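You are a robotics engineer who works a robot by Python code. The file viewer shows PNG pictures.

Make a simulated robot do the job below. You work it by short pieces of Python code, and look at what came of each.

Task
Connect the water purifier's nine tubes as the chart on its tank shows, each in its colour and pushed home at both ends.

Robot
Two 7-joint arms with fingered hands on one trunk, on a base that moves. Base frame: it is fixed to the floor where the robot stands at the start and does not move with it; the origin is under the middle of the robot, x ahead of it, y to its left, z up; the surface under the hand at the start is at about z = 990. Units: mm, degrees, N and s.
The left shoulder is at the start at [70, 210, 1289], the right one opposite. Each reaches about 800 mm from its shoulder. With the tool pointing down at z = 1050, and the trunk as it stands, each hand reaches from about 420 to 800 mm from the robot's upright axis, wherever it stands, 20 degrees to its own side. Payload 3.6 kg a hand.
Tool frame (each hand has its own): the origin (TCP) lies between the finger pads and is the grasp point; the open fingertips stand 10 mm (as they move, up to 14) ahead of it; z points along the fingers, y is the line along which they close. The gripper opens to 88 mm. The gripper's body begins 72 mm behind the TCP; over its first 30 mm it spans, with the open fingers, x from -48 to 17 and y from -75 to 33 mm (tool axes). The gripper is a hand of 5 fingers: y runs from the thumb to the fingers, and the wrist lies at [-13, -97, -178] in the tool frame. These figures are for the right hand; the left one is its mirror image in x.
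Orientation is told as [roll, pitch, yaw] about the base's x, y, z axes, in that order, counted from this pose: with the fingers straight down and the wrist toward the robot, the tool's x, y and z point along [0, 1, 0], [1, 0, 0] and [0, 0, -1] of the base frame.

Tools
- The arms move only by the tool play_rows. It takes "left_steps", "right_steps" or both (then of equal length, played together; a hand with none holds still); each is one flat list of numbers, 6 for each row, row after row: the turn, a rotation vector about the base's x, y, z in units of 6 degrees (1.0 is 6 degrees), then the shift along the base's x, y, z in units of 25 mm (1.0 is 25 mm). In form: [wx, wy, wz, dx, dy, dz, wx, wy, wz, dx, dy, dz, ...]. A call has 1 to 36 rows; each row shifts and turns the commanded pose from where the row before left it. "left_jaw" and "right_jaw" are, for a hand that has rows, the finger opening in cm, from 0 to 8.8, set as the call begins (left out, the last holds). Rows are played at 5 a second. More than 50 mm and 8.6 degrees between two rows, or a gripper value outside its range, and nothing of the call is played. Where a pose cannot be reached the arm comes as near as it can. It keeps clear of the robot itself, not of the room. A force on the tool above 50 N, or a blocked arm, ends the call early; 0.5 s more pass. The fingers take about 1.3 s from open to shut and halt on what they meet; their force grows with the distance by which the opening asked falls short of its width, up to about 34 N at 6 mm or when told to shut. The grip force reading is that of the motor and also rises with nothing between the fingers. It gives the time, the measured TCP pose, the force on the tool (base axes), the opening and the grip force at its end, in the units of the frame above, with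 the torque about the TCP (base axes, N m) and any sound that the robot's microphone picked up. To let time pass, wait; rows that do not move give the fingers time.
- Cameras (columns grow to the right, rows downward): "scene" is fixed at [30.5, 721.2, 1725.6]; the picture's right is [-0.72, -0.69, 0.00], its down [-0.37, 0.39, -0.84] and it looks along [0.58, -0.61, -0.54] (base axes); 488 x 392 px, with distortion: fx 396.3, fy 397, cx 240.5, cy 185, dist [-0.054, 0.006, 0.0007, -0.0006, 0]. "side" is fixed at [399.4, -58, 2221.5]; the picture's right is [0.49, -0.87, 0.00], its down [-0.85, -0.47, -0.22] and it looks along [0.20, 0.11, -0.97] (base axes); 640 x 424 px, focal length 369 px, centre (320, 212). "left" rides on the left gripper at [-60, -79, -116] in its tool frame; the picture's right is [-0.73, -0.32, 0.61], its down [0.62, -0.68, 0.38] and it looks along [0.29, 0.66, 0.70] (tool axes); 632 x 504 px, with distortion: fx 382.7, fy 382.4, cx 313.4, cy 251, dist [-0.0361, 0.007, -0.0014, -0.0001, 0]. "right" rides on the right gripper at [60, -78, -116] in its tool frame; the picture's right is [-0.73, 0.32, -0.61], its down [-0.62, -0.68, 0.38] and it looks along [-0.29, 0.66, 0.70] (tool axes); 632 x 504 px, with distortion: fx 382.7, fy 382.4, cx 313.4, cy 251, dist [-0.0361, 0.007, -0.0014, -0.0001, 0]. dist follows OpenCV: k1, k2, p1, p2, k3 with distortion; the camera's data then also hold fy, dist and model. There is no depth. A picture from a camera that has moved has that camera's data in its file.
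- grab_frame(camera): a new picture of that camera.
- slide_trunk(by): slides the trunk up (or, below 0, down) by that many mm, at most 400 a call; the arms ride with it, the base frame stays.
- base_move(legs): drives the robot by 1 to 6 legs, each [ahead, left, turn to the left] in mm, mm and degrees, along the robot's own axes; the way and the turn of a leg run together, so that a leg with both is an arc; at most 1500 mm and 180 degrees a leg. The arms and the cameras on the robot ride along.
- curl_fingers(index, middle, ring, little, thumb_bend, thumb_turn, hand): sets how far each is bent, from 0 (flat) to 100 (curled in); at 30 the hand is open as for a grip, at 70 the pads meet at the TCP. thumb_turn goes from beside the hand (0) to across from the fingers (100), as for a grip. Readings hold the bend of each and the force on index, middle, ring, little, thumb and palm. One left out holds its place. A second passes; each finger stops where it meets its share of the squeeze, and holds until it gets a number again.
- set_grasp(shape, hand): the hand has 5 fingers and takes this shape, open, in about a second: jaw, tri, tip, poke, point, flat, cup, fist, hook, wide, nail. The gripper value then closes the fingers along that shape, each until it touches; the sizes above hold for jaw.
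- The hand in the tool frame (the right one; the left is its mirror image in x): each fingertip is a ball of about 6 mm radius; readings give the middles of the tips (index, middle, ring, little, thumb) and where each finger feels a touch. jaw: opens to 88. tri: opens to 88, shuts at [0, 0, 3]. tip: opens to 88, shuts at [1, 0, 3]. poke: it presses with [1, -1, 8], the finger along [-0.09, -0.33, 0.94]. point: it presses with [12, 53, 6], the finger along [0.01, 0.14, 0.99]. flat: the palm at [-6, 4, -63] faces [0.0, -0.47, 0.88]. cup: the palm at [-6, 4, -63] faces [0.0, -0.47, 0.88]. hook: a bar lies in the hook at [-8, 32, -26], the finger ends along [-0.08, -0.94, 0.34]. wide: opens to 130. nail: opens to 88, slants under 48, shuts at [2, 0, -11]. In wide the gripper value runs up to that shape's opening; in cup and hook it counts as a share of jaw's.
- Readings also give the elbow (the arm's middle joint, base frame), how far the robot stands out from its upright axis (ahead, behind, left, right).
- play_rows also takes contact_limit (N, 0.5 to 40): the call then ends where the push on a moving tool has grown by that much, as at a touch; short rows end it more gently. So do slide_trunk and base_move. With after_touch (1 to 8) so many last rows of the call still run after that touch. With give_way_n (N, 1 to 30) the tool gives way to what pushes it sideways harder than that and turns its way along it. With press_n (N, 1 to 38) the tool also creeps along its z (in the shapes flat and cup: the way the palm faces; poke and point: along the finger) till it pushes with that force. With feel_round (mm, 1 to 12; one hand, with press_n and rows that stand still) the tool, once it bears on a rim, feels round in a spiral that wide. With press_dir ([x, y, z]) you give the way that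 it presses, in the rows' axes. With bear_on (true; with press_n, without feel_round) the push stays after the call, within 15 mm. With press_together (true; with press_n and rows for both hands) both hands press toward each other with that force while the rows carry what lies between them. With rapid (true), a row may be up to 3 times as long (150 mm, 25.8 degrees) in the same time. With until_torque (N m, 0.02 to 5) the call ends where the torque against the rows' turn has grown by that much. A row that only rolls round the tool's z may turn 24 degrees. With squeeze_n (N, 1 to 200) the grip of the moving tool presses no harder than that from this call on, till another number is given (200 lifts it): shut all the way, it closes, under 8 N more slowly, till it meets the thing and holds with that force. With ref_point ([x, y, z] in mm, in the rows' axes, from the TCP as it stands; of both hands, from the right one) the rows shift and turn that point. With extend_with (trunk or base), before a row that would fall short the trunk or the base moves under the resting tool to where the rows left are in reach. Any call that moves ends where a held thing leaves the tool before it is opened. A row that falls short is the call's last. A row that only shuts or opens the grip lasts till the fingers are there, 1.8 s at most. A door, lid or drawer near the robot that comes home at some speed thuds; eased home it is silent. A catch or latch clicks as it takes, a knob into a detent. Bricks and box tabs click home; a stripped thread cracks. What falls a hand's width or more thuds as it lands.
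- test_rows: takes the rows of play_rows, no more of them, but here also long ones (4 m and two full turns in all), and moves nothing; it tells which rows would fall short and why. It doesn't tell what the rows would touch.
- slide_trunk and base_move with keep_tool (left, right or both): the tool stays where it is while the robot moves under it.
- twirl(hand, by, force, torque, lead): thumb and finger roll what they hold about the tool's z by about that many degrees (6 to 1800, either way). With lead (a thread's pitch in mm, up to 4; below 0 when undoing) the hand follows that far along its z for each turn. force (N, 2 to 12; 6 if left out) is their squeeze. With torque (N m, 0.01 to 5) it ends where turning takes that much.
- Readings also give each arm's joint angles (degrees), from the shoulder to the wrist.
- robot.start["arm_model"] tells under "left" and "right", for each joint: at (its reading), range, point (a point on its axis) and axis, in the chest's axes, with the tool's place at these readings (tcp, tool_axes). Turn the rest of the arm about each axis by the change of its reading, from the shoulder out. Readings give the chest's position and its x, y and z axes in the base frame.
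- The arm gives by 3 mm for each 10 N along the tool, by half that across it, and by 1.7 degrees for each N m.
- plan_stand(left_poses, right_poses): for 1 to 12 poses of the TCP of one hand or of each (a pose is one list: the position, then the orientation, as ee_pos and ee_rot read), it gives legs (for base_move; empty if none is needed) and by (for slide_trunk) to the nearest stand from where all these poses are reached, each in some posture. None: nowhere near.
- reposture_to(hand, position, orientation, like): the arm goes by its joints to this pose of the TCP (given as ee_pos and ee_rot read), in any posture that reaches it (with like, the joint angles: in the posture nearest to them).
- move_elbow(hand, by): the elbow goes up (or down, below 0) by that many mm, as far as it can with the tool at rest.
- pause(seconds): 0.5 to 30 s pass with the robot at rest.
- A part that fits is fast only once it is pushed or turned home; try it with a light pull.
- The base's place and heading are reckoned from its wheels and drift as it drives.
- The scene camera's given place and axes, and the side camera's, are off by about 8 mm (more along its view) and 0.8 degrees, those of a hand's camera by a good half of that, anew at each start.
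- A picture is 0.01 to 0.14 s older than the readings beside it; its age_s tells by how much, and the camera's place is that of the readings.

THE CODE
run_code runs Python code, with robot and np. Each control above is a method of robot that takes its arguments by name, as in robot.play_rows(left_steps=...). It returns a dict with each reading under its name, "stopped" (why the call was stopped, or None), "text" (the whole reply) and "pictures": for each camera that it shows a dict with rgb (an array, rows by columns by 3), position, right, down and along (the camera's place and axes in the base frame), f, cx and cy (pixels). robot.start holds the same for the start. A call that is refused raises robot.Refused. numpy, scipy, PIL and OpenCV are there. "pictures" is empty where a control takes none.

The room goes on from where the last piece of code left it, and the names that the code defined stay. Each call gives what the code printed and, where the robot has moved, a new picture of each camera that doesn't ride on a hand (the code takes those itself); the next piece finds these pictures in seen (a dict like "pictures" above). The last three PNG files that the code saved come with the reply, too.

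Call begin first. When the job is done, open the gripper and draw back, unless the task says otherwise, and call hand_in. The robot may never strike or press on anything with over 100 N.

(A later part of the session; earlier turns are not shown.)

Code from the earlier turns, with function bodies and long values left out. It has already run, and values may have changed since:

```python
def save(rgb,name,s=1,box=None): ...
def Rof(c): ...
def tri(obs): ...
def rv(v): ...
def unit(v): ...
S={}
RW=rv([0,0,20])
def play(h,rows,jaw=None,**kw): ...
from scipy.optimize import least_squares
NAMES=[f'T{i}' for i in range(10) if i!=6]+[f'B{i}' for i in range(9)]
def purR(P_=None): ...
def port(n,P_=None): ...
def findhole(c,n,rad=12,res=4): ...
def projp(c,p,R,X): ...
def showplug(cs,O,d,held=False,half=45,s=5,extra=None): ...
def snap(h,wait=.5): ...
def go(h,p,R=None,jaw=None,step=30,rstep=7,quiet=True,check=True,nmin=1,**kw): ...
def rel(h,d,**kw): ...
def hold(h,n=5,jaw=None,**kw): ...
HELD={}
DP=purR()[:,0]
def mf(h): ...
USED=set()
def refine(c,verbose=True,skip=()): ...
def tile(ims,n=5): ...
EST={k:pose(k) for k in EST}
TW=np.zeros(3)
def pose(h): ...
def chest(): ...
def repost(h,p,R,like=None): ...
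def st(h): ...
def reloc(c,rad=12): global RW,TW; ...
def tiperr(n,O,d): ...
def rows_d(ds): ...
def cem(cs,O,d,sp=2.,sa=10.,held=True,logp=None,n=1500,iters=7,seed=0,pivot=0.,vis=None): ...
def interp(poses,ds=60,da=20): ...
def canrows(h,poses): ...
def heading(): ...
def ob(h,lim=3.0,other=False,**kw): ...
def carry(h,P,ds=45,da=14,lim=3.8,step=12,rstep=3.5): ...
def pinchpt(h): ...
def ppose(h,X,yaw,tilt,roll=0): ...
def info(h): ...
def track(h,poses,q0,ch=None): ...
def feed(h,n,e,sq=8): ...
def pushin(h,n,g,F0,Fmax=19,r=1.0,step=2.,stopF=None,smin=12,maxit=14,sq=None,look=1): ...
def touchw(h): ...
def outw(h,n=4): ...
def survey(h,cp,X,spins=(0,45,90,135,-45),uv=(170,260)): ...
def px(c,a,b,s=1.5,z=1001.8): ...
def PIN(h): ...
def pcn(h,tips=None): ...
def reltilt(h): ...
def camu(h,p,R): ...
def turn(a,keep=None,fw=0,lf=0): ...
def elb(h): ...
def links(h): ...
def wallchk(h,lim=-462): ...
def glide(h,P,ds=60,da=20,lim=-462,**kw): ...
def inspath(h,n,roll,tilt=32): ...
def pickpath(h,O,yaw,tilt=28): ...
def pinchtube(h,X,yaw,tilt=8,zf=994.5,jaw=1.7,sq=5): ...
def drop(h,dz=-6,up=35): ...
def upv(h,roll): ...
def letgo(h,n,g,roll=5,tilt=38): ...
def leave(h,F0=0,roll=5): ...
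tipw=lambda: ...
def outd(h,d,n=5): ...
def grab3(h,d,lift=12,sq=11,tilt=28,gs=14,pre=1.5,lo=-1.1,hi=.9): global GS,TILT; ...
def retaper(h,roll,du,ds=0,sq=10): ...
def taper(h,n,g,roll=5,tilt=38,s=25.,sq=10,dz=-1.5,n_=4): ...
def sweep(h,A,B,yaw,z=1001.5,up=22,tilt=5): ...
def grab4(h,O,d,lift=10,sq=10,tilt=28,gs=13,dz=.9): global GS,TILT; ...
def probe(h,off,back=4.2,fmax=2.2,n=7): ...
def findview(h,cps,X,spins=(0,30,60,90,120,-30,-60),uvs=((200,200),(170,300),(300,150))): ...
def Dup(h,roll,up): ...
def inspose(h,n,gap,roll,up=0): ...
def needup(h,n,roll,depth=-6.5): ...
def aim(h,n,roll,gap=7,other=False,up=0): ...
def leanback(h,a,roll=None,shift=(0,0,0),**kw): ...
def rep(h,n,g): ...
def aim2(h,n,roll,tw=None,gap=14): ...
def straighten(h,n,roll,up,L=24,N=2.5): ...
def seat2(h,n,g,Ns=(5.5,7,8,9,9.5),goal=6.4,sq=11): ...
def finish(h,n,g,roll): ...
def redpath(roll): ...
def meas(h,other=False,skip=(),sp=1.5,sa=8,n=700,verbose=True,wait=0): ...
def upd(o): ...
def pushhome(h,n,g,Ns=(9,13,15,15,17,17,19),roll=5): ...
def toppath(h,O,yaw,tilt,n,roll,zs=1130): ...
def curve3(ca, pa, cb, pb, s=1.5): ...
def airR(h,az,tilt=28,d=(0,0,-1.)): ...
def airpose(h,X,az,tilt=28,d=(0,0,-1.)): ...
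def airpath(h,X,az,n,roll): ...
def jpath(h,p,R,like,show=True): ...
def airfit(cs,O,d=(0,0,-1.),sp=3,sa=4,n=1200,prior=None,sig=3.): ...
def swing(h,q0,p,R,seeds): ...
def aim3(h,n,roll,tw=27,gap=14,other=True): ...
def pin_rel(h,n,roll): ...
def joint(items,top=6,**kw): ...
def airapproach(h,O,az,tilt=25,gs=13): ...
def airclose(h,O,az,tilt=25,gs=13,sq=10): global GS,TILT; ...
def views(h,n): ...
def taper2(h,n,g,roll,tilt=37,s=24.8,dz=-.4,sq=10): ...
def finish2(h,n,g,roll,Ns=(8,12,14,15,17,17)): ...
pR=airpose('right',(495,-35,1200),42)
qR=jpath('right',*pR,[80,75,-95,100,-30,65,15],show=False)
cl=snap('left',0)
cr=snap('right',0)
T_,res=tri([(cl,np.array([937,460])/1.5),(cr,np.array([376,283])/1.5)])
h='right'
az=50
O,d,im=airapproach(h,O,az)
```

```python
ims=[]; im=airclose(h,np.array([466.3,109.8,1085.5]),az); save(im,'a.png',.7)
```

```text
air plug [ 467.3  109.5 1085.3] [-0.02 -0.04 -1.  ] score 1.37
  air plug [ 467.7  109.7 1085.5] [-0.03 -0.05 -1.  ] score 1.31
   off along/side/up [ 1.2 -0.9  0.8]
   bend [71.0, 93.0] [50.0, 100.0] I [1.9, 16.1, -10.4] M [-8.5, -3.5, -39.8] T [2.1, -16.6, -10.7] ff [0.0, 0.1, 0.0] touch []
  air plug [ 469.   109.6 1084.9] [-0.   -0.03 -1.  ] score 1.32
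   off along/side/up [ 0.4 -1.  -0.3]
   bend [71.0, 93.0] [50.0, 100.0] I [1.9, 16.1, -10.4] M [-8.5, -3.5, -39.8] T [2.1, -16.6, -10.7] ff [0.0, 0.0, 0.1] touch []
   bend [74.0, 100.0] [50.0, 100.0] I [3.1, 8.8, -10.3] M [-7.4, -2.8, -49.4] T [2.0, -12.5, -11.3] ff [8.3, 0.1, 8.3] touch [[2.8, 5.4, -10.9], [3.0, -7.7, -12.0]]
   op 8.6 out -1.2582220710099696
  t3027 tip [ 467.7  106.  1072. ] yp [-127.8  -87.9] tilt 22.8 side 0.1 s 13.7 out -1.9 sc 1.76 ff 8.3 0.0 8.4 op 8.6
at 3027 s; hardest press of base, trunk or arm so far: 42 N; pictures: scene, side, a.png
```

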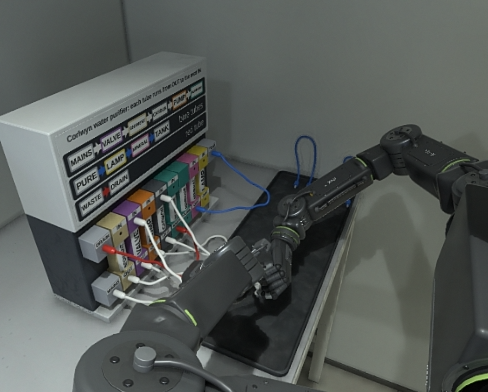

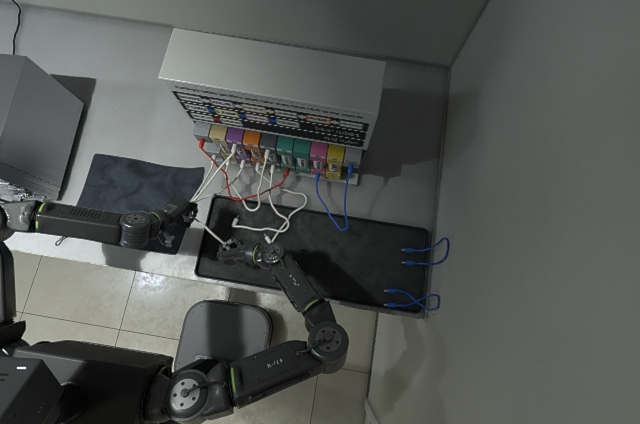

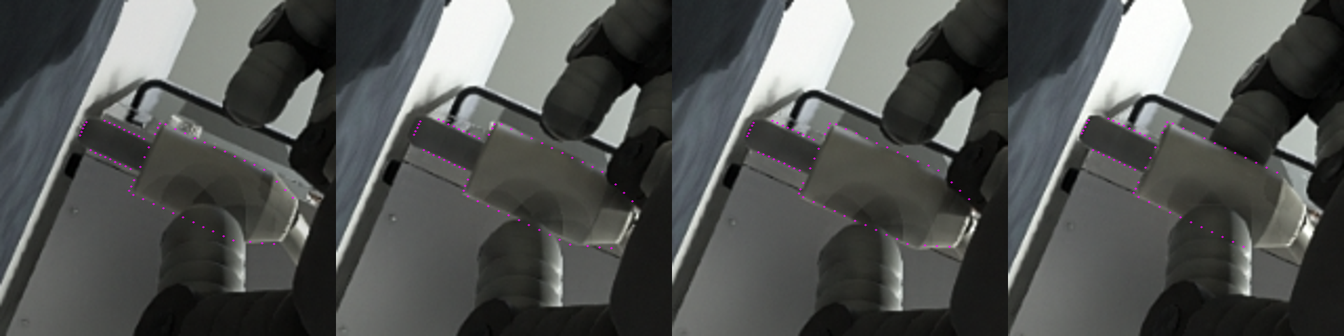

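```python
snap('left',0); rel('left',[8,0,-45],step=8,contact_limit=4); hold('left',6,jaw=3.2,squeeze_n=20); O,d,cs=ob(h,4)
snap('left',0); rel('left',[-5,10,45],step=6,contact_limit=3); O,d,cs=ob(h,4)
rel('left',[-10,140,70],step=20,contact_limit=4); O,d,cs=ob(h,4); st('left')
n='T1'; roll=12; Pn=port(n)
P=[airpose(h,(490,130,1140),az,d=unit([.5,0,-.87])),ppose(h,[540,150,1190],-1.4,27,45)]
ok,t=canrows(h,P); print(ok,t)
if ok:
    O,d,cs=carry(h,P,ds=50,da=18,lim=4); st(h)
    P2=[ppose(h,[600,165,1215],-1.4,29,28),ppose(h,[660,172,1215],-1.4,29,roll)]+inspath(h,n,roll,29)
    for ch in [(40,250,1380,0),(40,250,1470,0),(40,320,1470,0),(40,390,1470,0),(40,460,1470,0),(40,390,1470,-10),(40,460,1470,-10)]:
        w,Q,E=track(h,interp([EST[h]]+P2),S[h+'_joint angles'],(np.array(ch[:3],float),rv([0,0,ch[3]]))); print(ch,np.round(w),np.round(Q[-2,0]))
save(tile(ims,6),'a.png',.45); save(cs[0]['rgb'],'b.png',1.3)
```

```text
t3031 tip [ 467.5  104.1 1071.7] yp [-102.6  -83.9] tilt 19.5 side -2.7 s 13.9 out -1.5 sc 1.72 ff 8.6 0.0 8.7 op 9.2
  t3034 tip [ 467.5  103.7 1071.8] yp [-101.6  -82.8] tilt 18.6 side -3.3 s 13.9 out -1.4 sc 1.74 ff 8.6 0.0 8.7 op 9.2
  t3041 tip [ 468.1  107.7 1070.9] yp [-93.2 -88. ] tilt 23.4 side -1.0 s 14.2 out -1.0 sc 1.75 ff 8.8 0.0 8.8 op 8.6
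left p [ 517.26  354.51 1220.5 ] q [ 116.   51. -118.  125. -112.   48. -103.] elb [ 303.  686. 1456.] F [-0.67 -0.08  0.  ] open 32.3 grip 0.1
True every row is in reach
  t3042 tip [ 484.9  112.4 1092.6] yp [-29.8 -69.4] tilt 20.6 side -8.5 s 14.6 out -2.4 sc 1.48 ff 8.8 0.0 8.8 op 8.6
  t3045 tip [ 501.2  119.6 1116.7] yp [-37.3 -58. ] tilt 10.7 side -8.3 s 14.4 out 1.3 sc 1.42 ff 8.8 0.1 9.1 op 9.2
  t3046 tip [ 516.8  120.4 1127.9] yp [-25.7 -46.3] tilt 18.7 side -6.2 s 14.3 out -2.5 sc 1.57 ff 8.8 0.0 9.0 op 9.2
  t3048 tip [ 528.3  121.5 1143.2] yp [-28.2 -33.8] tilt 15.6 side -5.9 s 14.3 out -0.9 sc 1.34 ff 9.1 0.1 9.0 op 9.2
  t3050 tip [ 538.6  127.5 1155.1] yp [-22.3 -23.5] tilt 18.8 side -4.5 s 14.0 out -0.3 sc 2.08 ff 9.0 0.0 8.9 op 9.2
  t3051 tip [ 548.8  132.  1172.7] yp [-18.2 -10.6] tilt 17.8 side -5.2 s 14.1 out -0.8 sc 2.37 ff 9.1 0.2 8.8 op 9.1
  t3053 tip [ 559.3  139.  1185. ] yp [-13.2   2.2] tilt 16.1 side -6.2 s 13.7 out -0.0 sc 1.95 ff 9.1 0.0 8.9 op 9.1
  t3054 tip [ 563.6  146.4 1201.8] yp [-2.7 15. ] tilt 15.6 side -9.6 s 14.1 out -2.6 sc 2.00 ff 9.1 0.0 8.9 op 9.1
right p [ 541.63  156.1  1182.3 ] q [ 105.   42. -112.  121. -108.   66.   13.] elb [ 346. -144. 1438.] F [-0.88  0.21 -0.1 ] open 9.1 grip 10.2
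(40, 250, 1380, 0) [6.] [ 101.   -3. -128.   46.  -91.   75.  -26.]
(40, 250, 1470, 0) [8.] [  87.   -5. -124.   37. -102.   72.  -25.]
(40, 320, 1470, 0) [9.] [  91.    7. -124.   50. -105.   69.  -23.]
(40, 390, 1470, 0) [10.] [  92.   17. -123.   57. -109.   66.  -25.]
(40, 460, 1470, 0) [10.] [  91.   26. -120.   58. -112.   64.  -30.]
(40, 390, 1470, -10) [12.] [  85.   -3. -118.   31. -107.   65.  -39.]
(40, 460, 1470, -10) [13.] [  85.    6. -116.   35. -109.   62.  -43.]
at 3054 s; hardest press of base, trunk or arm so far: 42 N; pictures: scene, side, a.png, b.png
```

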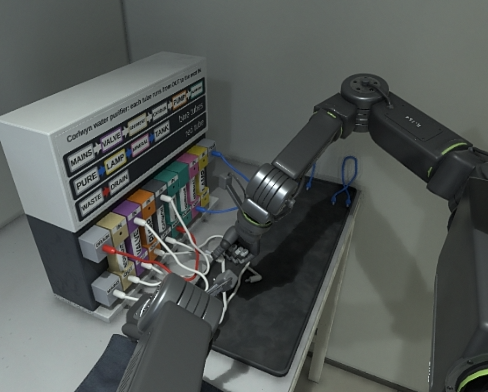

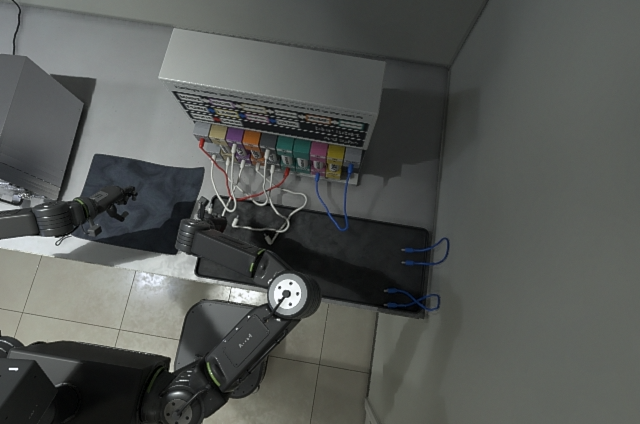

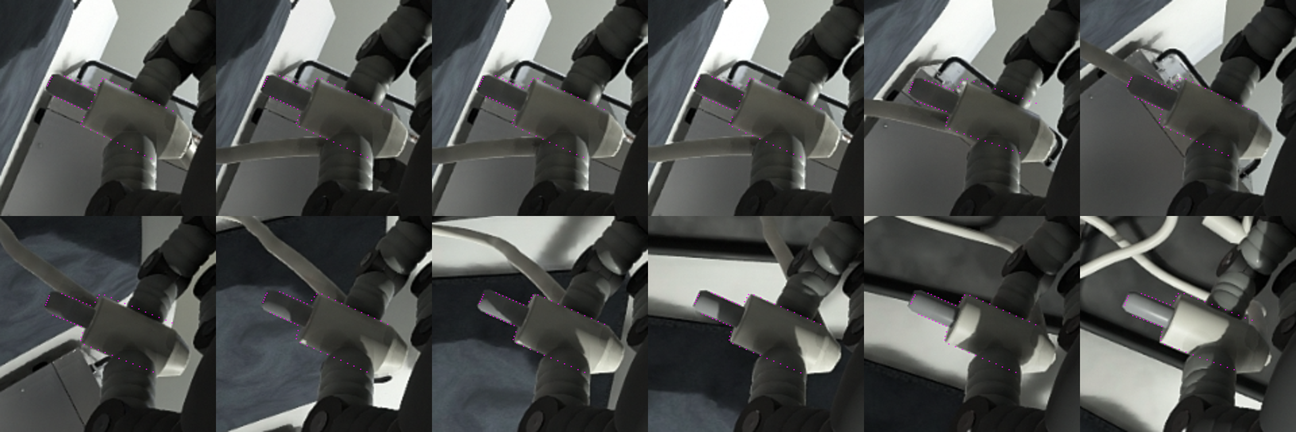

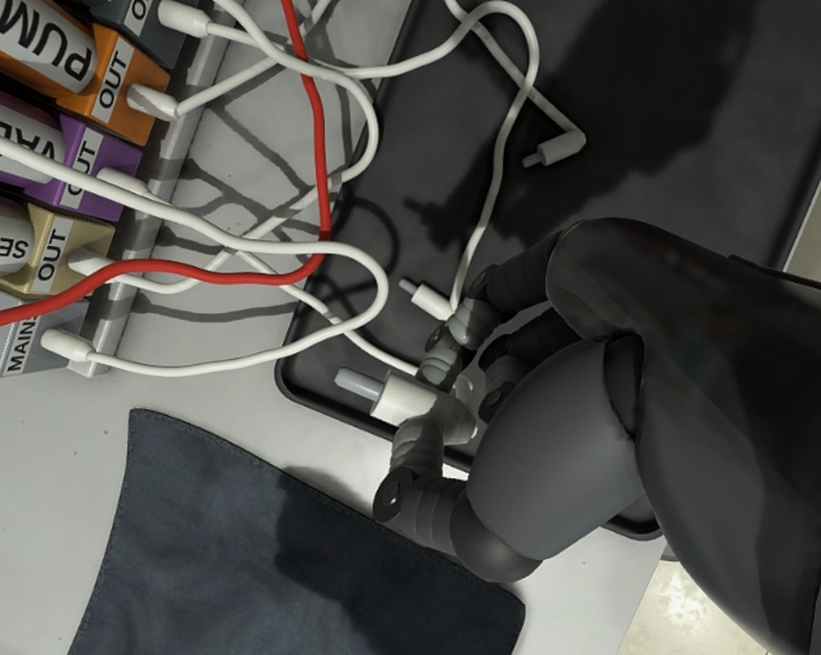

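```python
ims=[]
o=upd(robot.slide_trunk(by=float(1470-chest()[0][2]),keep_tool='right')); print(o['stopped'])
o=upd(robot.base_move(legs=[[0,150,0]],keep_tool='right')); print(o['stopped'])
o=upd(robot.base_move(legs=[[0,0,-6]],keep_tool='right')); print(o['stopped'])
for k in EST: EST[k]=pose(k); st(k)
print(chest()[0],heading()); O,d,cs=ob(h,4)
p,R=findview('left',[(560,430,1280),(560,450,1300),(520,450,1300)],(730,130,1195),uvs=((200,200),(170,250),(250,150),(300,150)))
glide('left',[(p,R)]); st('left'); cl=snap('left'); reloc(cl); save(cl['rgb'],'b.png',1.3)
P2=[ppose(h,[600,165,1215],-1.4,29,28),ppose(h,[660,172,1215],-1.4,29,roll)]; snap(h,0); print(canrows(h,P2+inspath(h,n,roll,29)))
```

```text
None
None
None
left p [ 526.64  449.58 1240.5 ] q [ 115.   51. -118.  125. -114.   47. -102.] elb [ 350.  801. 1484.] F [-0.16 -0.15  0.1 ] open 32.3 grip 0.1
right p [ 542.89  151.61 1184.5 ] q [ 104.   58. -116.  116. -106.   58.  -13.] elb [ 246.  -81. 1441.] F [-0.01 -0.32 -0.3 ] open 9.1 grip 9.6
[  42.    395.75 1407.2 ] -5.9099085754474805
  t3061 tip [ 564.9  141.7 1203.3] yp [-4.7 15.6] tilt 13.9 side -8.7 s 14.0 out -1.2 sc 2.03 ff 9.1 0.1 8.8 op 9.1
view (560, 430, 1280) (200, 200) 30 [ 629.  331. 1187.]
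Traceback (most recent call last):
  File "code385", line 8, in <module>
    glide('left',[(p,R)]); st('left'); cl=snap('left'); reloc(cl); save(cl['rgb'],'b.png',1.3)
    ~~~~~^^^^^^^^^^^^^^^^
  File "code187", line 13, in glide
    go(h,p,R,step=30,rstep=7,check=False,**kw); wallchk(h,lim)
                                                ~~~~~~~^^^^^^^
  File "code187", line 8, in wallchk
    if h=='left' and e[1]>660 and e[0]>380 and e[2]<1350: raise RuntimeError('near appliance %s'%np.round(e))
                                                          ^^^^^^^^^^^^^^^^^^^^^^^^^^^^^^^^^^^^^^^^^^^^^^^^^^^
RuntimeError: near appliance [ 397.  737. 1342.]
at 3065 s; hardest press of base, trunk or arm so far: 42 N; pictures: scene, side
```

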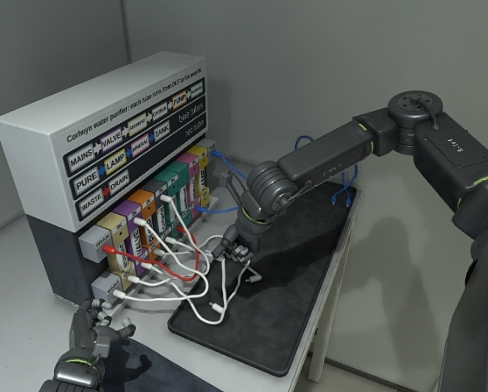

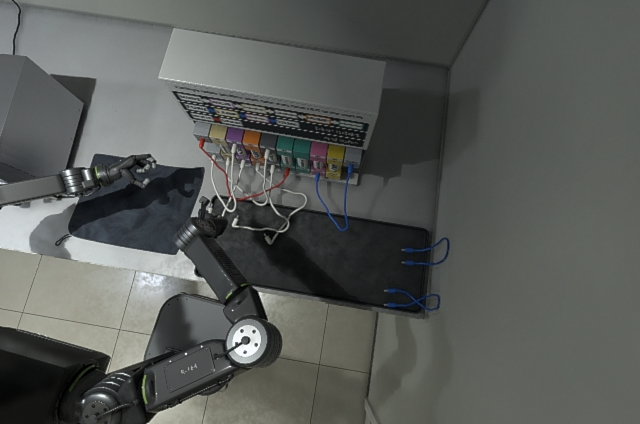

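```python
o=upd(robot.slide_trunk(by=60.,keep_tool='both')); print(o['stopped'],o['text'][-400:]); print(chest()[0])
for k in EST: EST[k]=pose(k); st(k)
cl=snap('left'); reloc(cl); save(cl['rgb'],'b.png',1.3)
P2=[ppose(h,[600,165,1215],-1.4,29,28),ppose(h,[660,172,1215],-1.4,29,roll)]; snap(h,0); print(canrows(h,P2+inspath(h,n,roll,29)))
```

```text
None _elbow: [254.8, -3.2, 1439.3]
right hand out of reach, approached as far as the arm can: row 1
trunk travel left (down, up): [-940.0, 0.0]
robot x, y, heading: [-100.7, 379.5, 13.8]
stands out: [650.0, 267.0, 446.0, 529.0]
chest position: [-94.7, 380.0, 1406.6]
chest axes: [[0.9714, 0.2375, -0.0031], [-0.2375, 0.9714, 0.0004], [0.0031, 0.0003, 1.0]]
hardest press of base, trunk or arm so far: 42 N
[  42.71  395.07 1406.6 ]
left p [ 628.59  329.67 1184.8 ] q [  77.   38. -102.   88. -122.   -6.  -89.] elb [ 397.  735. 1343.] F [-0.48 -0.46  0.6 ] open 32.3 grip 0.0
right p [ 542.85  151.2  1184.6 ] q [ 104.   58. -116.  116. -106.   58.  -13.] elb [ 243.  -83. 1439.] F [-0.41  0.04 -1.3 ] open 7.4 grip 10.1
reloc: too few holes ['T1', 'T3']
(True, 'every row is in reach')
at 3066 s; hardest press of base, trunk or arm so far: 42 N; pictures: scene, side, b.png
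```

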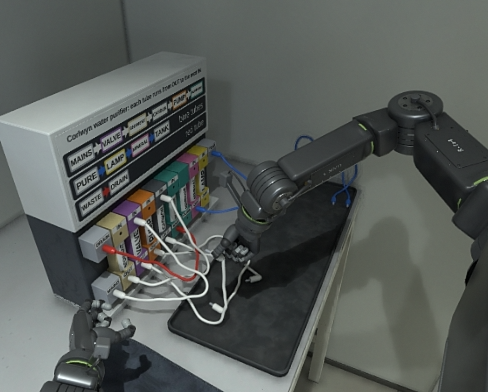

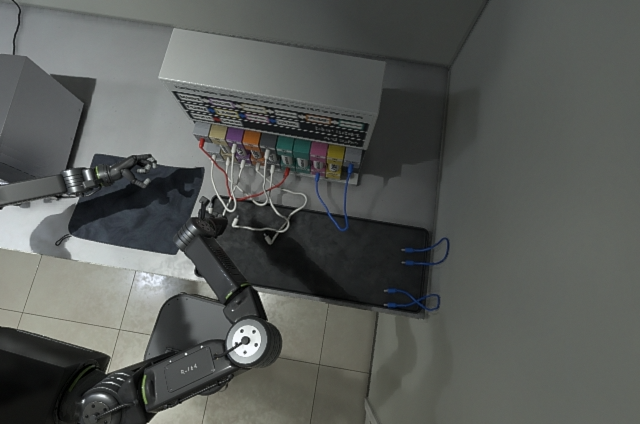

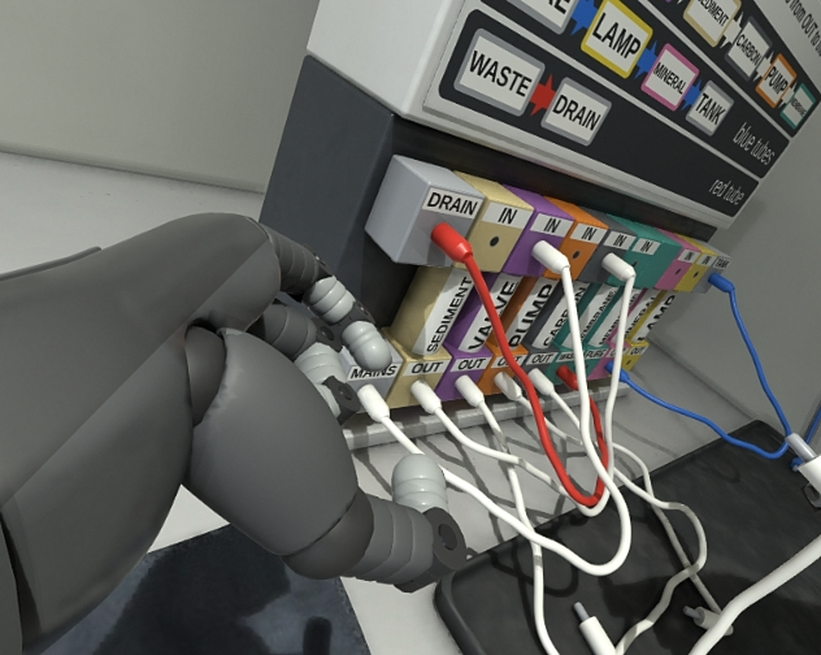

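```python
def reloc2(cs,rad=14,minn=3):
    global RW,TW
    obs=[]
    for c in cs:
        ob_={}
        for n_ in NAMES:
            if n_ in USED: continue
            f=findhole(c,n_,rad)
            if f and 5.8<f[3]<9 and f[1]>4: ob_[n_]=f[0]
        if ob_: obs.append((c,np.array([port(k) for k in ob_]),np.array(list(ob_.values())),list(ob_)))
    N=sum(len(o[1]) for o in obs)
    if N<minn: print('reloc2: too few',[o[3] for o in obs]); return
    pc=chest()[0]*[1,1,0]
    def f(x):
        Rz=rv([0,0,x[2]]); r=[]
        for i,(c,X,U,_) in enumerate(obs):
            y=x[3+6*i:9+6*i]; p=pc+Rz@(c['position']-pc)+[x[0],x[1],0]+y[:3]; r.append(((projp(c,p,rv(y[3:])@Rz@Rof(c),X)-U)/.25).ravel())
        return np.r_[np.concatenate(r),x/np.array([10,10,.5]+[.7,.7,.7,.06,.06,.06]*len(obs))]
    s=least_squares(f,np.zeros(3+6*len(obs)),loss='soft_l1'); x=s.x; Rz=rv([0,0,x[2]]); t=pc+[x[0],x[1],0]-Rz@pc
    RW=RW@Rz.T; TW=TW-RW@t
    for k in EST: EST[k]=(Rz@EST[k][0]+t,Rz@EST[k][1])
    print('reloc2',[o[3] for o in obs],np.round(x,2),'res',np.round(np.abs(s.fun[:2*N]).max()*.25,2))
O,d,cs=carry(h,P2,ds=50,da=18,lim=4); st(h)
cl=snap('left'); cr=snap('right',0); reloc2([cl,cr])
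ims=[]; O,d,cs=ob(h,6,other=True,n=1500); save(ims[-1],'a.png',.8); save(np.hstack([cs[0]['rgb'],cs[1]['rgb']]),'b.png',1.2)
```

```text
t3068 tip [ 596.   155.2 1214. ] yp [-0.5 15.2] tilt 16.5 side -9.7 s 14.0 out -2.8 sc 2.08 ff 9.1 0.0 8.8 op 7.3
  t3069 tip [ 624.1  164.9 1223. ] yp [-2.4 13. ] tilt 17.1 side -5.2 s 13.5 out -1.0 sc 2.09 ff 9.0 0.0 8.8 op 7.2
  t3070 tip [ 656.6  169.3 1219.1] yp [0.6 7.3] tilt 22.7 side -4.2 s 13.5 out 1.0 sc 1.58 ff 9.4 0.0 9.4 op 8.2
  t3072 tip [ 685.8  175.5 1220.5] yp [ 3.1 10.6] tilt 19.5 side -6.7 s 14.6 out -0.8 sc 1.59 ff 9.0 0.0 8.8 op 7.9
right p [ 662.55  174.55 1204.9 ] q [ 110.   21. -127.   85. -104.   74.  -15.] elb [ 360.   62. 1489.] F [-0.25  0.19 -0.7 ] open 7.9 grip 9.8
reloc2 [['T1', 'T3'], ['T1', 'T3', 'T5']] [ 0.59  3.62  0.02  0.19 -0.2   1.21 -0.03 -0.02  0.01 -0.19  0.22  0.11  0.01  0.   -0.01] res 0.12
  t3072 tip [ 684.5  177.5 1220. ] yp [1.2 7.4] tilt 22.2 side -4.1 s 15.2 out -1.3 sc 1.68 ff 8.9 0.0 8.9 op 7.9
at 3072 s; hardest press of base, trunk or arm so far: 42 N; pictures: scene, side, a.png, b.png
```

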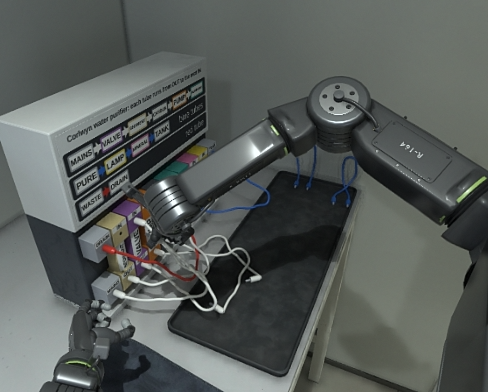

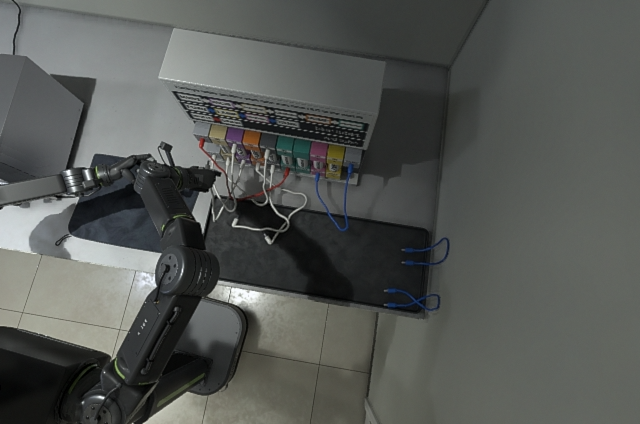

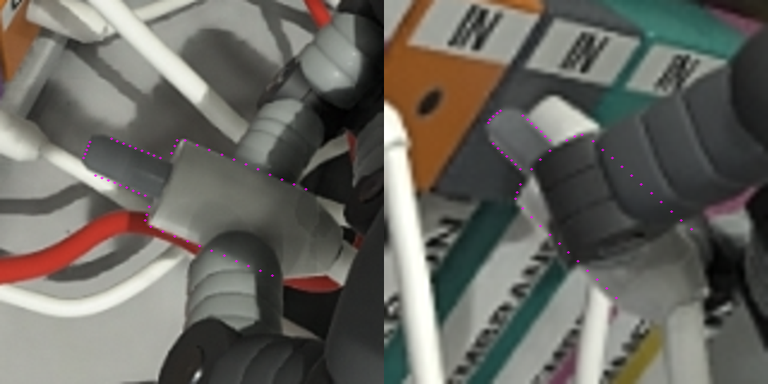

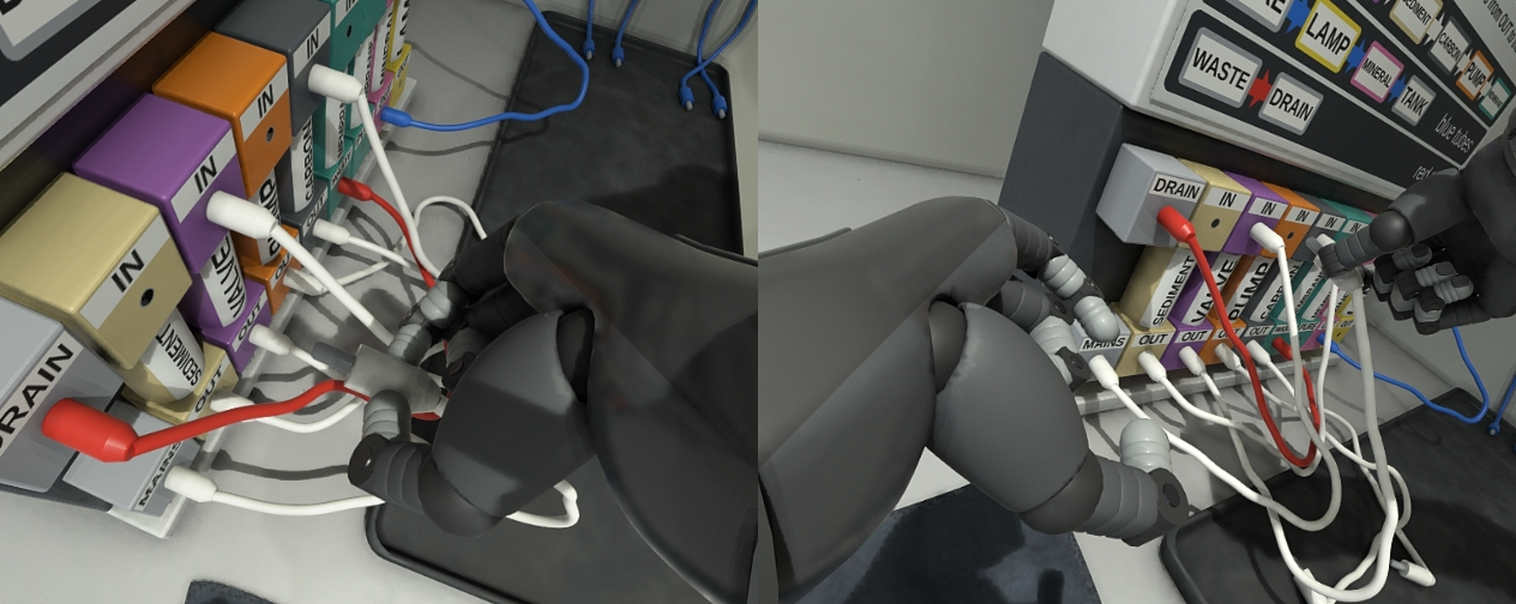

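```python
ims=[]; up=aim3(h,n,roll,tw=29); st(h)
adv=feed(h,n,np.array([-7,0,0]),sq=10); views(h,n); save(np.vstack(ims[-2:]),'a.png',.6)
```

```text
t3074 tip [ 716.5  172.  1192.1] yp [-1.  10.5] tilt 18.8 side -6.4 s 14.9 out -0.2 sc 1.37 ff 9.0 0.1 8.7 op 7.9
  t3076 tip [ 734.5  161.7 1167. ] yp [-20.7 -29.6] tilt 54.9 side 17.2 s 20.1 out 1.8 sc 1.38 ff 9.2 0.0 9.1 op 7.9
  t3081 tip [ 729.8  177.2 1210.3] yp [15.3 42.5] tilt 16.4 side -7.1 s 14.6 out 0.7 sc 2.04 ff 9.0 0.0 9.0 op 7.9
  t3081 tip [ 729.9  177.1 1210.3] yp [15.2 42.6] tilt 16.3 side -7.0 s 14.6 out 0.7 sc 2.02 ff 9.0 0.1 9.0 op 7.9
  aim [-26.6   6.3  19.7] up 38.2 side 20.3 cam u -118.5
right p [ 737.41  167.62 1166.7 ] q [  97.   24. -129.   81. -149.   54.   11.] elb [ 360.   50. 1424.] F [-2.17  0.77  0.8 ] open 7.9 grip 9.8
   adv -0.6 [-1.2 -0.3 -1.5]
   adv 0.8 [-2.4 -0.2 -2. ]
at 3087 s; hardest press of base, trunk or arm so far: 42 N; pictures: scene, side, b.png, a.png
```

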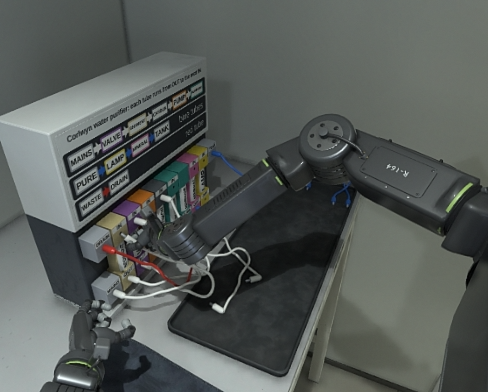

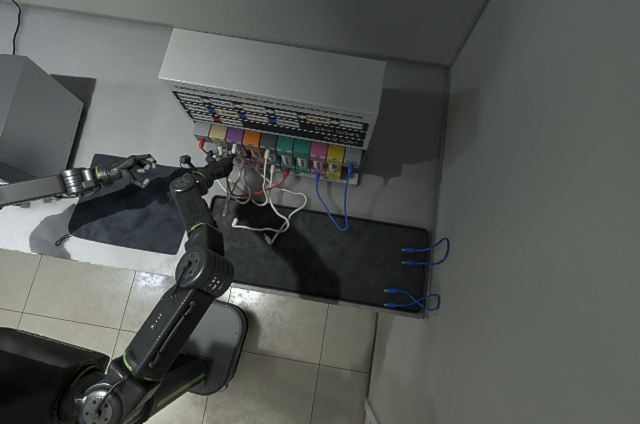

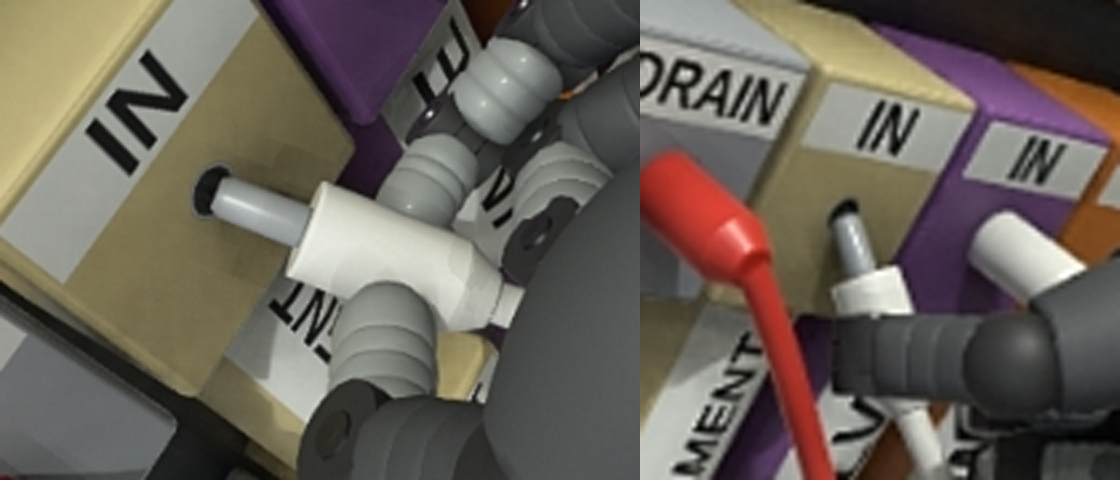

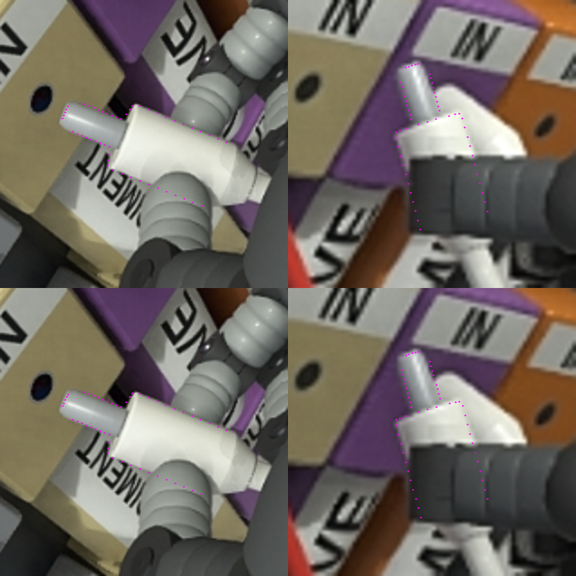

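```python
play(h,rows_d([-DP*3+np.array([0,0,.6])]*9)+[[0]*6]*2); snap(h); print(mf(h)); ims=[]
def obg(h,other=True,sa=3,tol=7):
    old=HELD[h]
    for k in range(3):
        O,d,cs=ob(h,7,other=other,sp=.8,sa=sa,n=1200); ang=np.degrees(np.arccos(np.clip(HELD[h][1]@old[1],-1,1)))
        if ang<tol: return O,d,cs
        print('   outlier %.0f'%ang); HELD[h]=old; hold(h,1)
    raise RuntimeError('fit jumps')
def aim3(h,n,roll,tw=27,gap=14,other=True):
    for g_,stp in ((gap+25,10),(gap+6,6)):
        up=max(0,tw-reltilt(h)); p,R=inspose(h,n,g_,roll,up); go(h,p,R,step=stp,rstep=3,**({} if stp==10 else dict(contact_limit=4))); hold(h,2); O,d,cs=obg(h,other)
    up=max(0,tw-reltilt(h)); p,R=inspose(h,n,gap,roll,up); go(h,p,R,step=4,rstep=2); hold(h,2); E=[]
    for k in range(2):
        O,d,cs=obg(h,other); E.append(tiperr(n,O,d)); hold(h,1)
    e=np.mean(E,0); U=upv(h,roll); up=np.degrees(np.arcsin(d@U)); S['up']=up; Rp=purR(); side=np.degrees(np.arcsin(d@np.cross(U,DP)))
    print('  aim',np.round(e,1),'up %.1f side %.1f'%(up,side),'cam u %.1f'%camu(h,*EST[h]),'spread',np.round(E[0]-E[1],1))
    assert np.hypot(e[1],e[2])<4 and abs(side)<6 and up<22
    play(h,rows_d([Rp@np.array([-e[0]-7,-e[1],-e[2]])/3]*3)+[[0]*6]*2); return up
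O,d,cs=ob(h,7,other=True,sp=.8,sa=3,n=1200)
up=aim3(h,n,roll,tw=29); st(h); views(h,n); save(np.vstack(ims[-2:]),'a.png',.6)
```

```text
[ 0.06 -0.37 -0.33]
  t3090 tip [ 729.6  170.8 1195.9] yp [13.7 40.6] tilt 18.1 side -5.7 s 14.6 out 0.1 sc 2.31 ff 9.0 0.0 9.0 op 7.9
  t3093 tip [ 711.   161.6 1172.8] yp [-36.1 -26.9] tilt 51.4 side 31.5 s 12.9 out 1.6 sc 1.44 ff 9.1 0.1 8.8 op 7.9
   outlier 49
  t3093 tip [ 713.4  166.9 1174.5] yp [-20.3 -32. ] tilt 57.5 side 18.0 s 12.0 out -2.0 sc 1.43 ff 9.0 0.0 9.1 op 7.9
   outlier 46
  t3094 tip [ 713.2  166.4 1173.3] yp [-18.7 -27.3] tilt 52.7 side 16.1 s 12.6 out 1.1 sc 1.44 ff 9.0 0.1 9.0 op 7.9
   outlier 41
Traceback (most recent call last):
  File "code389", line 20, in <module>
    up=aim3(h,n,roll,tw=29); st(h); views(h,n); save(np.vstack(ims[-2:]),'a.png',.6)
  File "code389", line 11, in aim3
    up=max(0,tw-reltilt(h)); p,R=inspose(h,n,g_,roll,up); go(h,p,R,step=stp,rstep=3,**({} if stp==10 else dict(contact_limit=4))); hold(h,2); O,d,cs=obg(h,other)
                                                                                                                                                     ~~~^^^^^^^^^
  File "code389", line 8, in obg
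    raise RuntimeError('fit jumps')
RuntimeError: fit jumps
at 3094 s; hardest press of base, trunk or arm so far: 42 N; pictures: scene, side
```

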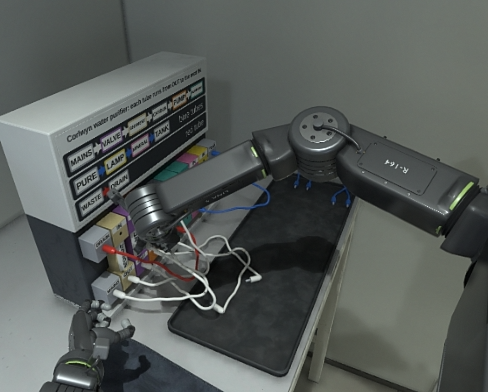

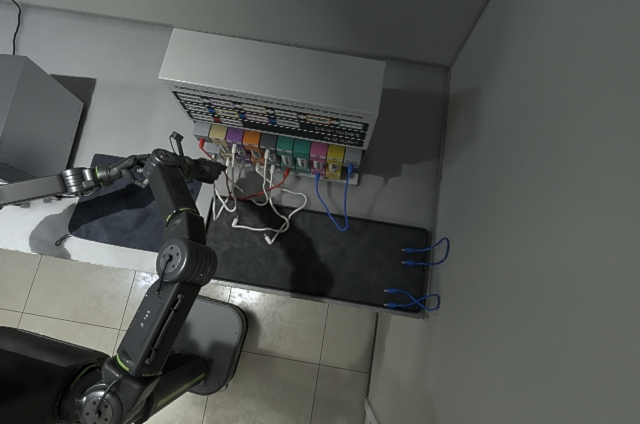

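```python
save(np.vstack(ims[-2:]),'a.png',.8); views(h,n); print(HELD[h],reltilt(h)); info(h)
import dis
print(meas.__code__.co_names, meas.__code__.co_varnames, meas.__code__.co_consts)
```

```text
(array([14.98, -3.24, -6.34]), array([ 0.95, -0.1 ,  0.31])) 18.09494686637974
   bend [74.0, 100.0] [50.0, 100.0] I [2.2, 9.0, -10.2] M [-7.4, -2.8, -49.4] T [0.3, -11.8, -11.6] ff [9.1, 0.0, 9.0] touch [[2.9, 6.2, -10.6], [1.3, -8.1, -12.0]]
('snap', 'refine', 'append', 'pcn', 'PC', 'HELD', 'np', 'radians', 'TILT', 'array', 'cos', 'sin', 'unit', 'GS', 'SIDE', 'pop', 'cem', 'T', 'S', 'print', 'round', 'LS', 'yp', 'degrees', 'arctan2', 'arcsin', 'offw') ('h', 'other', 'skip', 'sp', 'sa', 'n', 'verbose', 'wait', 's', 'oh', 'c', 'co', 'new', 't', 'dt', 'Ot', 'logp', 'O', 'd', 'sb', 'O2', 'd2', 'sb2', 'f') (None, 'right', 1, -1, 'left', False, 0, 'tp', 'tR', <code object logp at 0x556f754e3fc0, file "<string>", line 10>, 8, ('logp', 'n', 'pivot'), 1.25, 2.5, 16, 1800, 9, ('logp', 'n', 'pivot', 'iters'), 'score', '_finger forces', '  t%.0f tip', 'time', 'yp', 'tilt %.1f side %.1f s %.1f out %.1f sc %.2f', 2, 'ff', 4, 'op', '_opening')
at 3094 s; hardest press of base, trunk or arm so far: 42 N; pictures: a.png, b.png
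```

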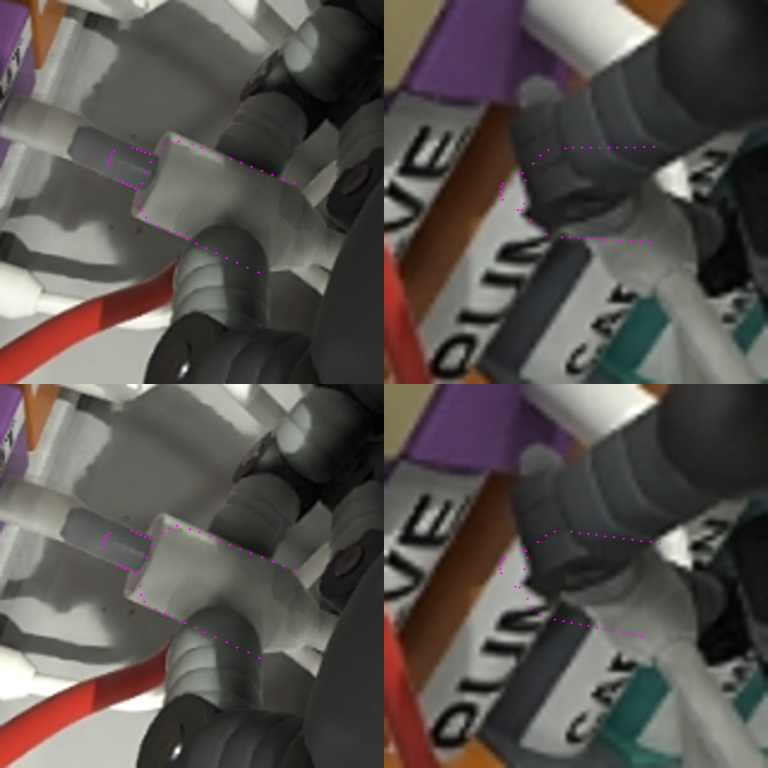

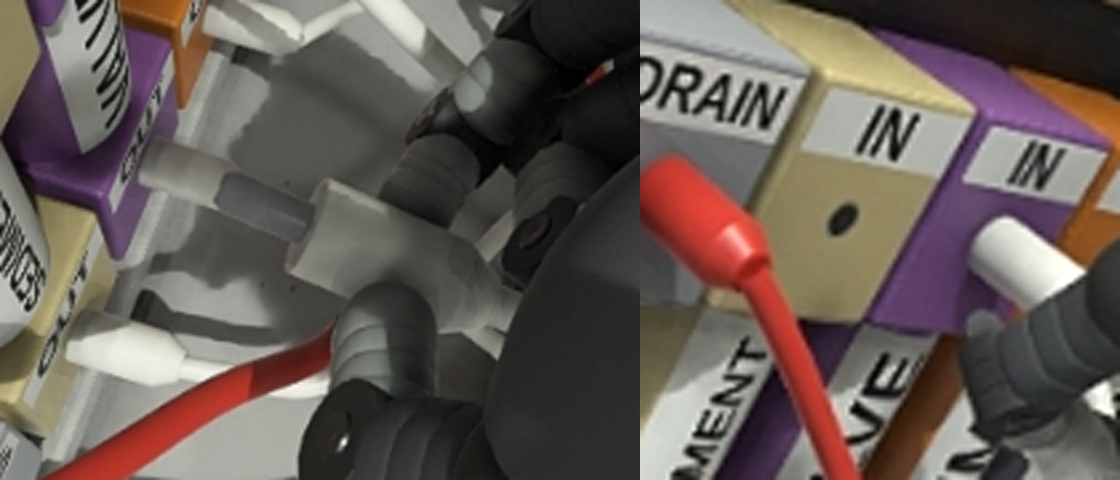

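```python
H0=HELD[h]
def aimfix(h,n,roll,tw,gap):
    up=max(0,tw-reltilt(h)); p,R=inspose(h,n,gap,roll,up)
    for k in range(3):
        go(h,p,R,step=5 if k==0 else 2,rstep=2,check=False,**(dict(contact_limit=3) if k==0 else {})); c=snap(h); refine(c,False); EST[h]=(c['tp'],c['tR'])
        O=c['tp']+c['tR']@HELD[h][0]; d=c['tR']@HELD[h][1]; e=tiperr(n,O,d); print('  tip',np.round(e,2),'F',np.round(mf(h),1))
        if np.hypot(e[1],e[2])<.5: break
    return up,c,O,d
up,c,O,d=aimfix(h,n,roll,29,7); c2=snap('left',0); refine(c2,False)
save(showplug([c,c2],O,d,True,extra=port(n)[None]),'a.png'); print(up)
```

```text
tip [-9.47 -0.93 -0.58] F [-0.2  0.  -0.7]
  tip [-4.83 -0.02 -0.1 ] F [-0.   0.  -0.3]
10.90505313362026
at 3098 s; hardest press of base, trunk or arm so far: 42 N; pictures: scene, side, a.png
```

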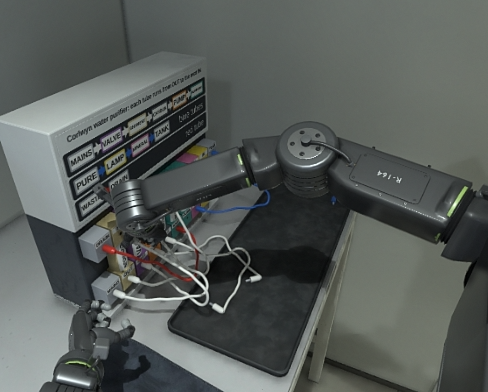

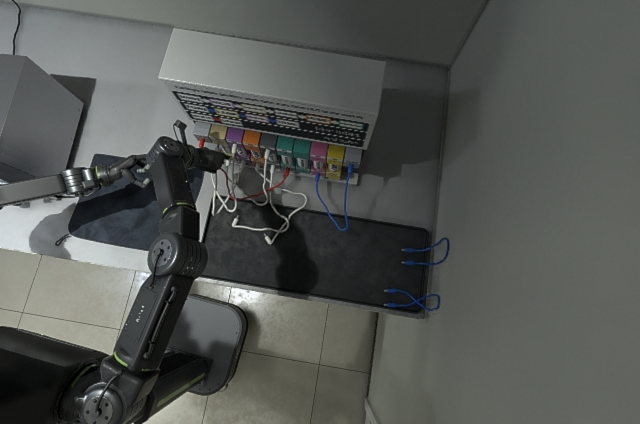

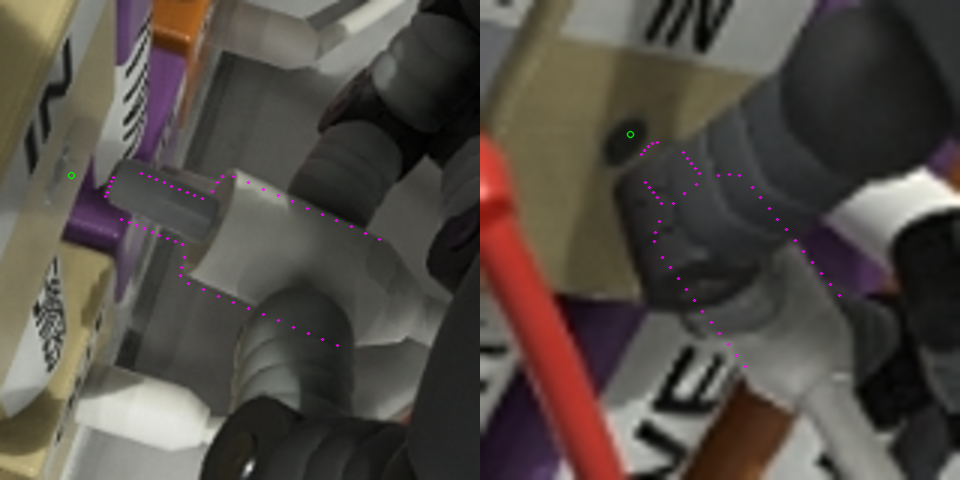

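```python
def locfit(h,other=False,sa=3.,sp=.8,n_=1000):
    c=snap(h); refine(c,False); EST[h]=(c['tp'],c['tR']); cs=[c]
    if other: c2=snap('left' if h=='right' else 'right',0); refine(c2,False); cs.append(c2)
    O0=c['tp']+c['tR']@HELD[h][0]; d0=c['tR']@HELD[h][1]; X0=O0-14*d0
    lp_=lambda O,D:-.02*(((O-14*D-X0)**2).sum(1)/sp**2+np.degrees(np.arccos(np.clip(D@d0,-1,1)))**2/sa**2)
    O,d,sb=cem(cs,O0,d0,sp,sa,held=True,logp=lp_,n=n_,pivot=14); HELD[h]=(c['tR'].T@(O-c['tp']),c['tR'].T@d)
    print('  loc tilt %.1f side %.1f sc %.2f'%(reltilt(h),np.degrees(np.arcsin(HELD[h][1][1])),sb),'tip',np.round(tiperr(n,O,d),2)); return O,d,cs
E=[]
for k in range(2): O,d,cs=locfit(h); E.append(tiperr(n,O,d))
save(showplug(cs,O,d,True,extra=port(n)[None]),'a.png'); e=np.mean(E,0); U=upv(h,roll); up=np.degrees(np.arcsin(d@U)); print(up)
adv=feed(h,n,e,sq=10); views(h,n)
```

```text
loc tilt 15.2 side -5.5 sc 1.32 tip [-5.49 -0.73  1.44]
  loc tilt 14.6 side -5.6 sc 1.33 tip [-5.59 -0.63  1.79]
14.162352203787224
   adv -0.6 [-0.3  0.  -0.3]
   adv 0.8 [-0.   0.1 -0.4]
   adv 2.2 [-0.   0.  -0.4]
   adv 3.6 [-1.4  0.5 -0.6]
   adv 5.0 [-2.9  0.7 -0.4]
at 3106 s; hardest press of base, trunk or arm so far: 42 N; pictures: scene, side, a.png, b.png
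```

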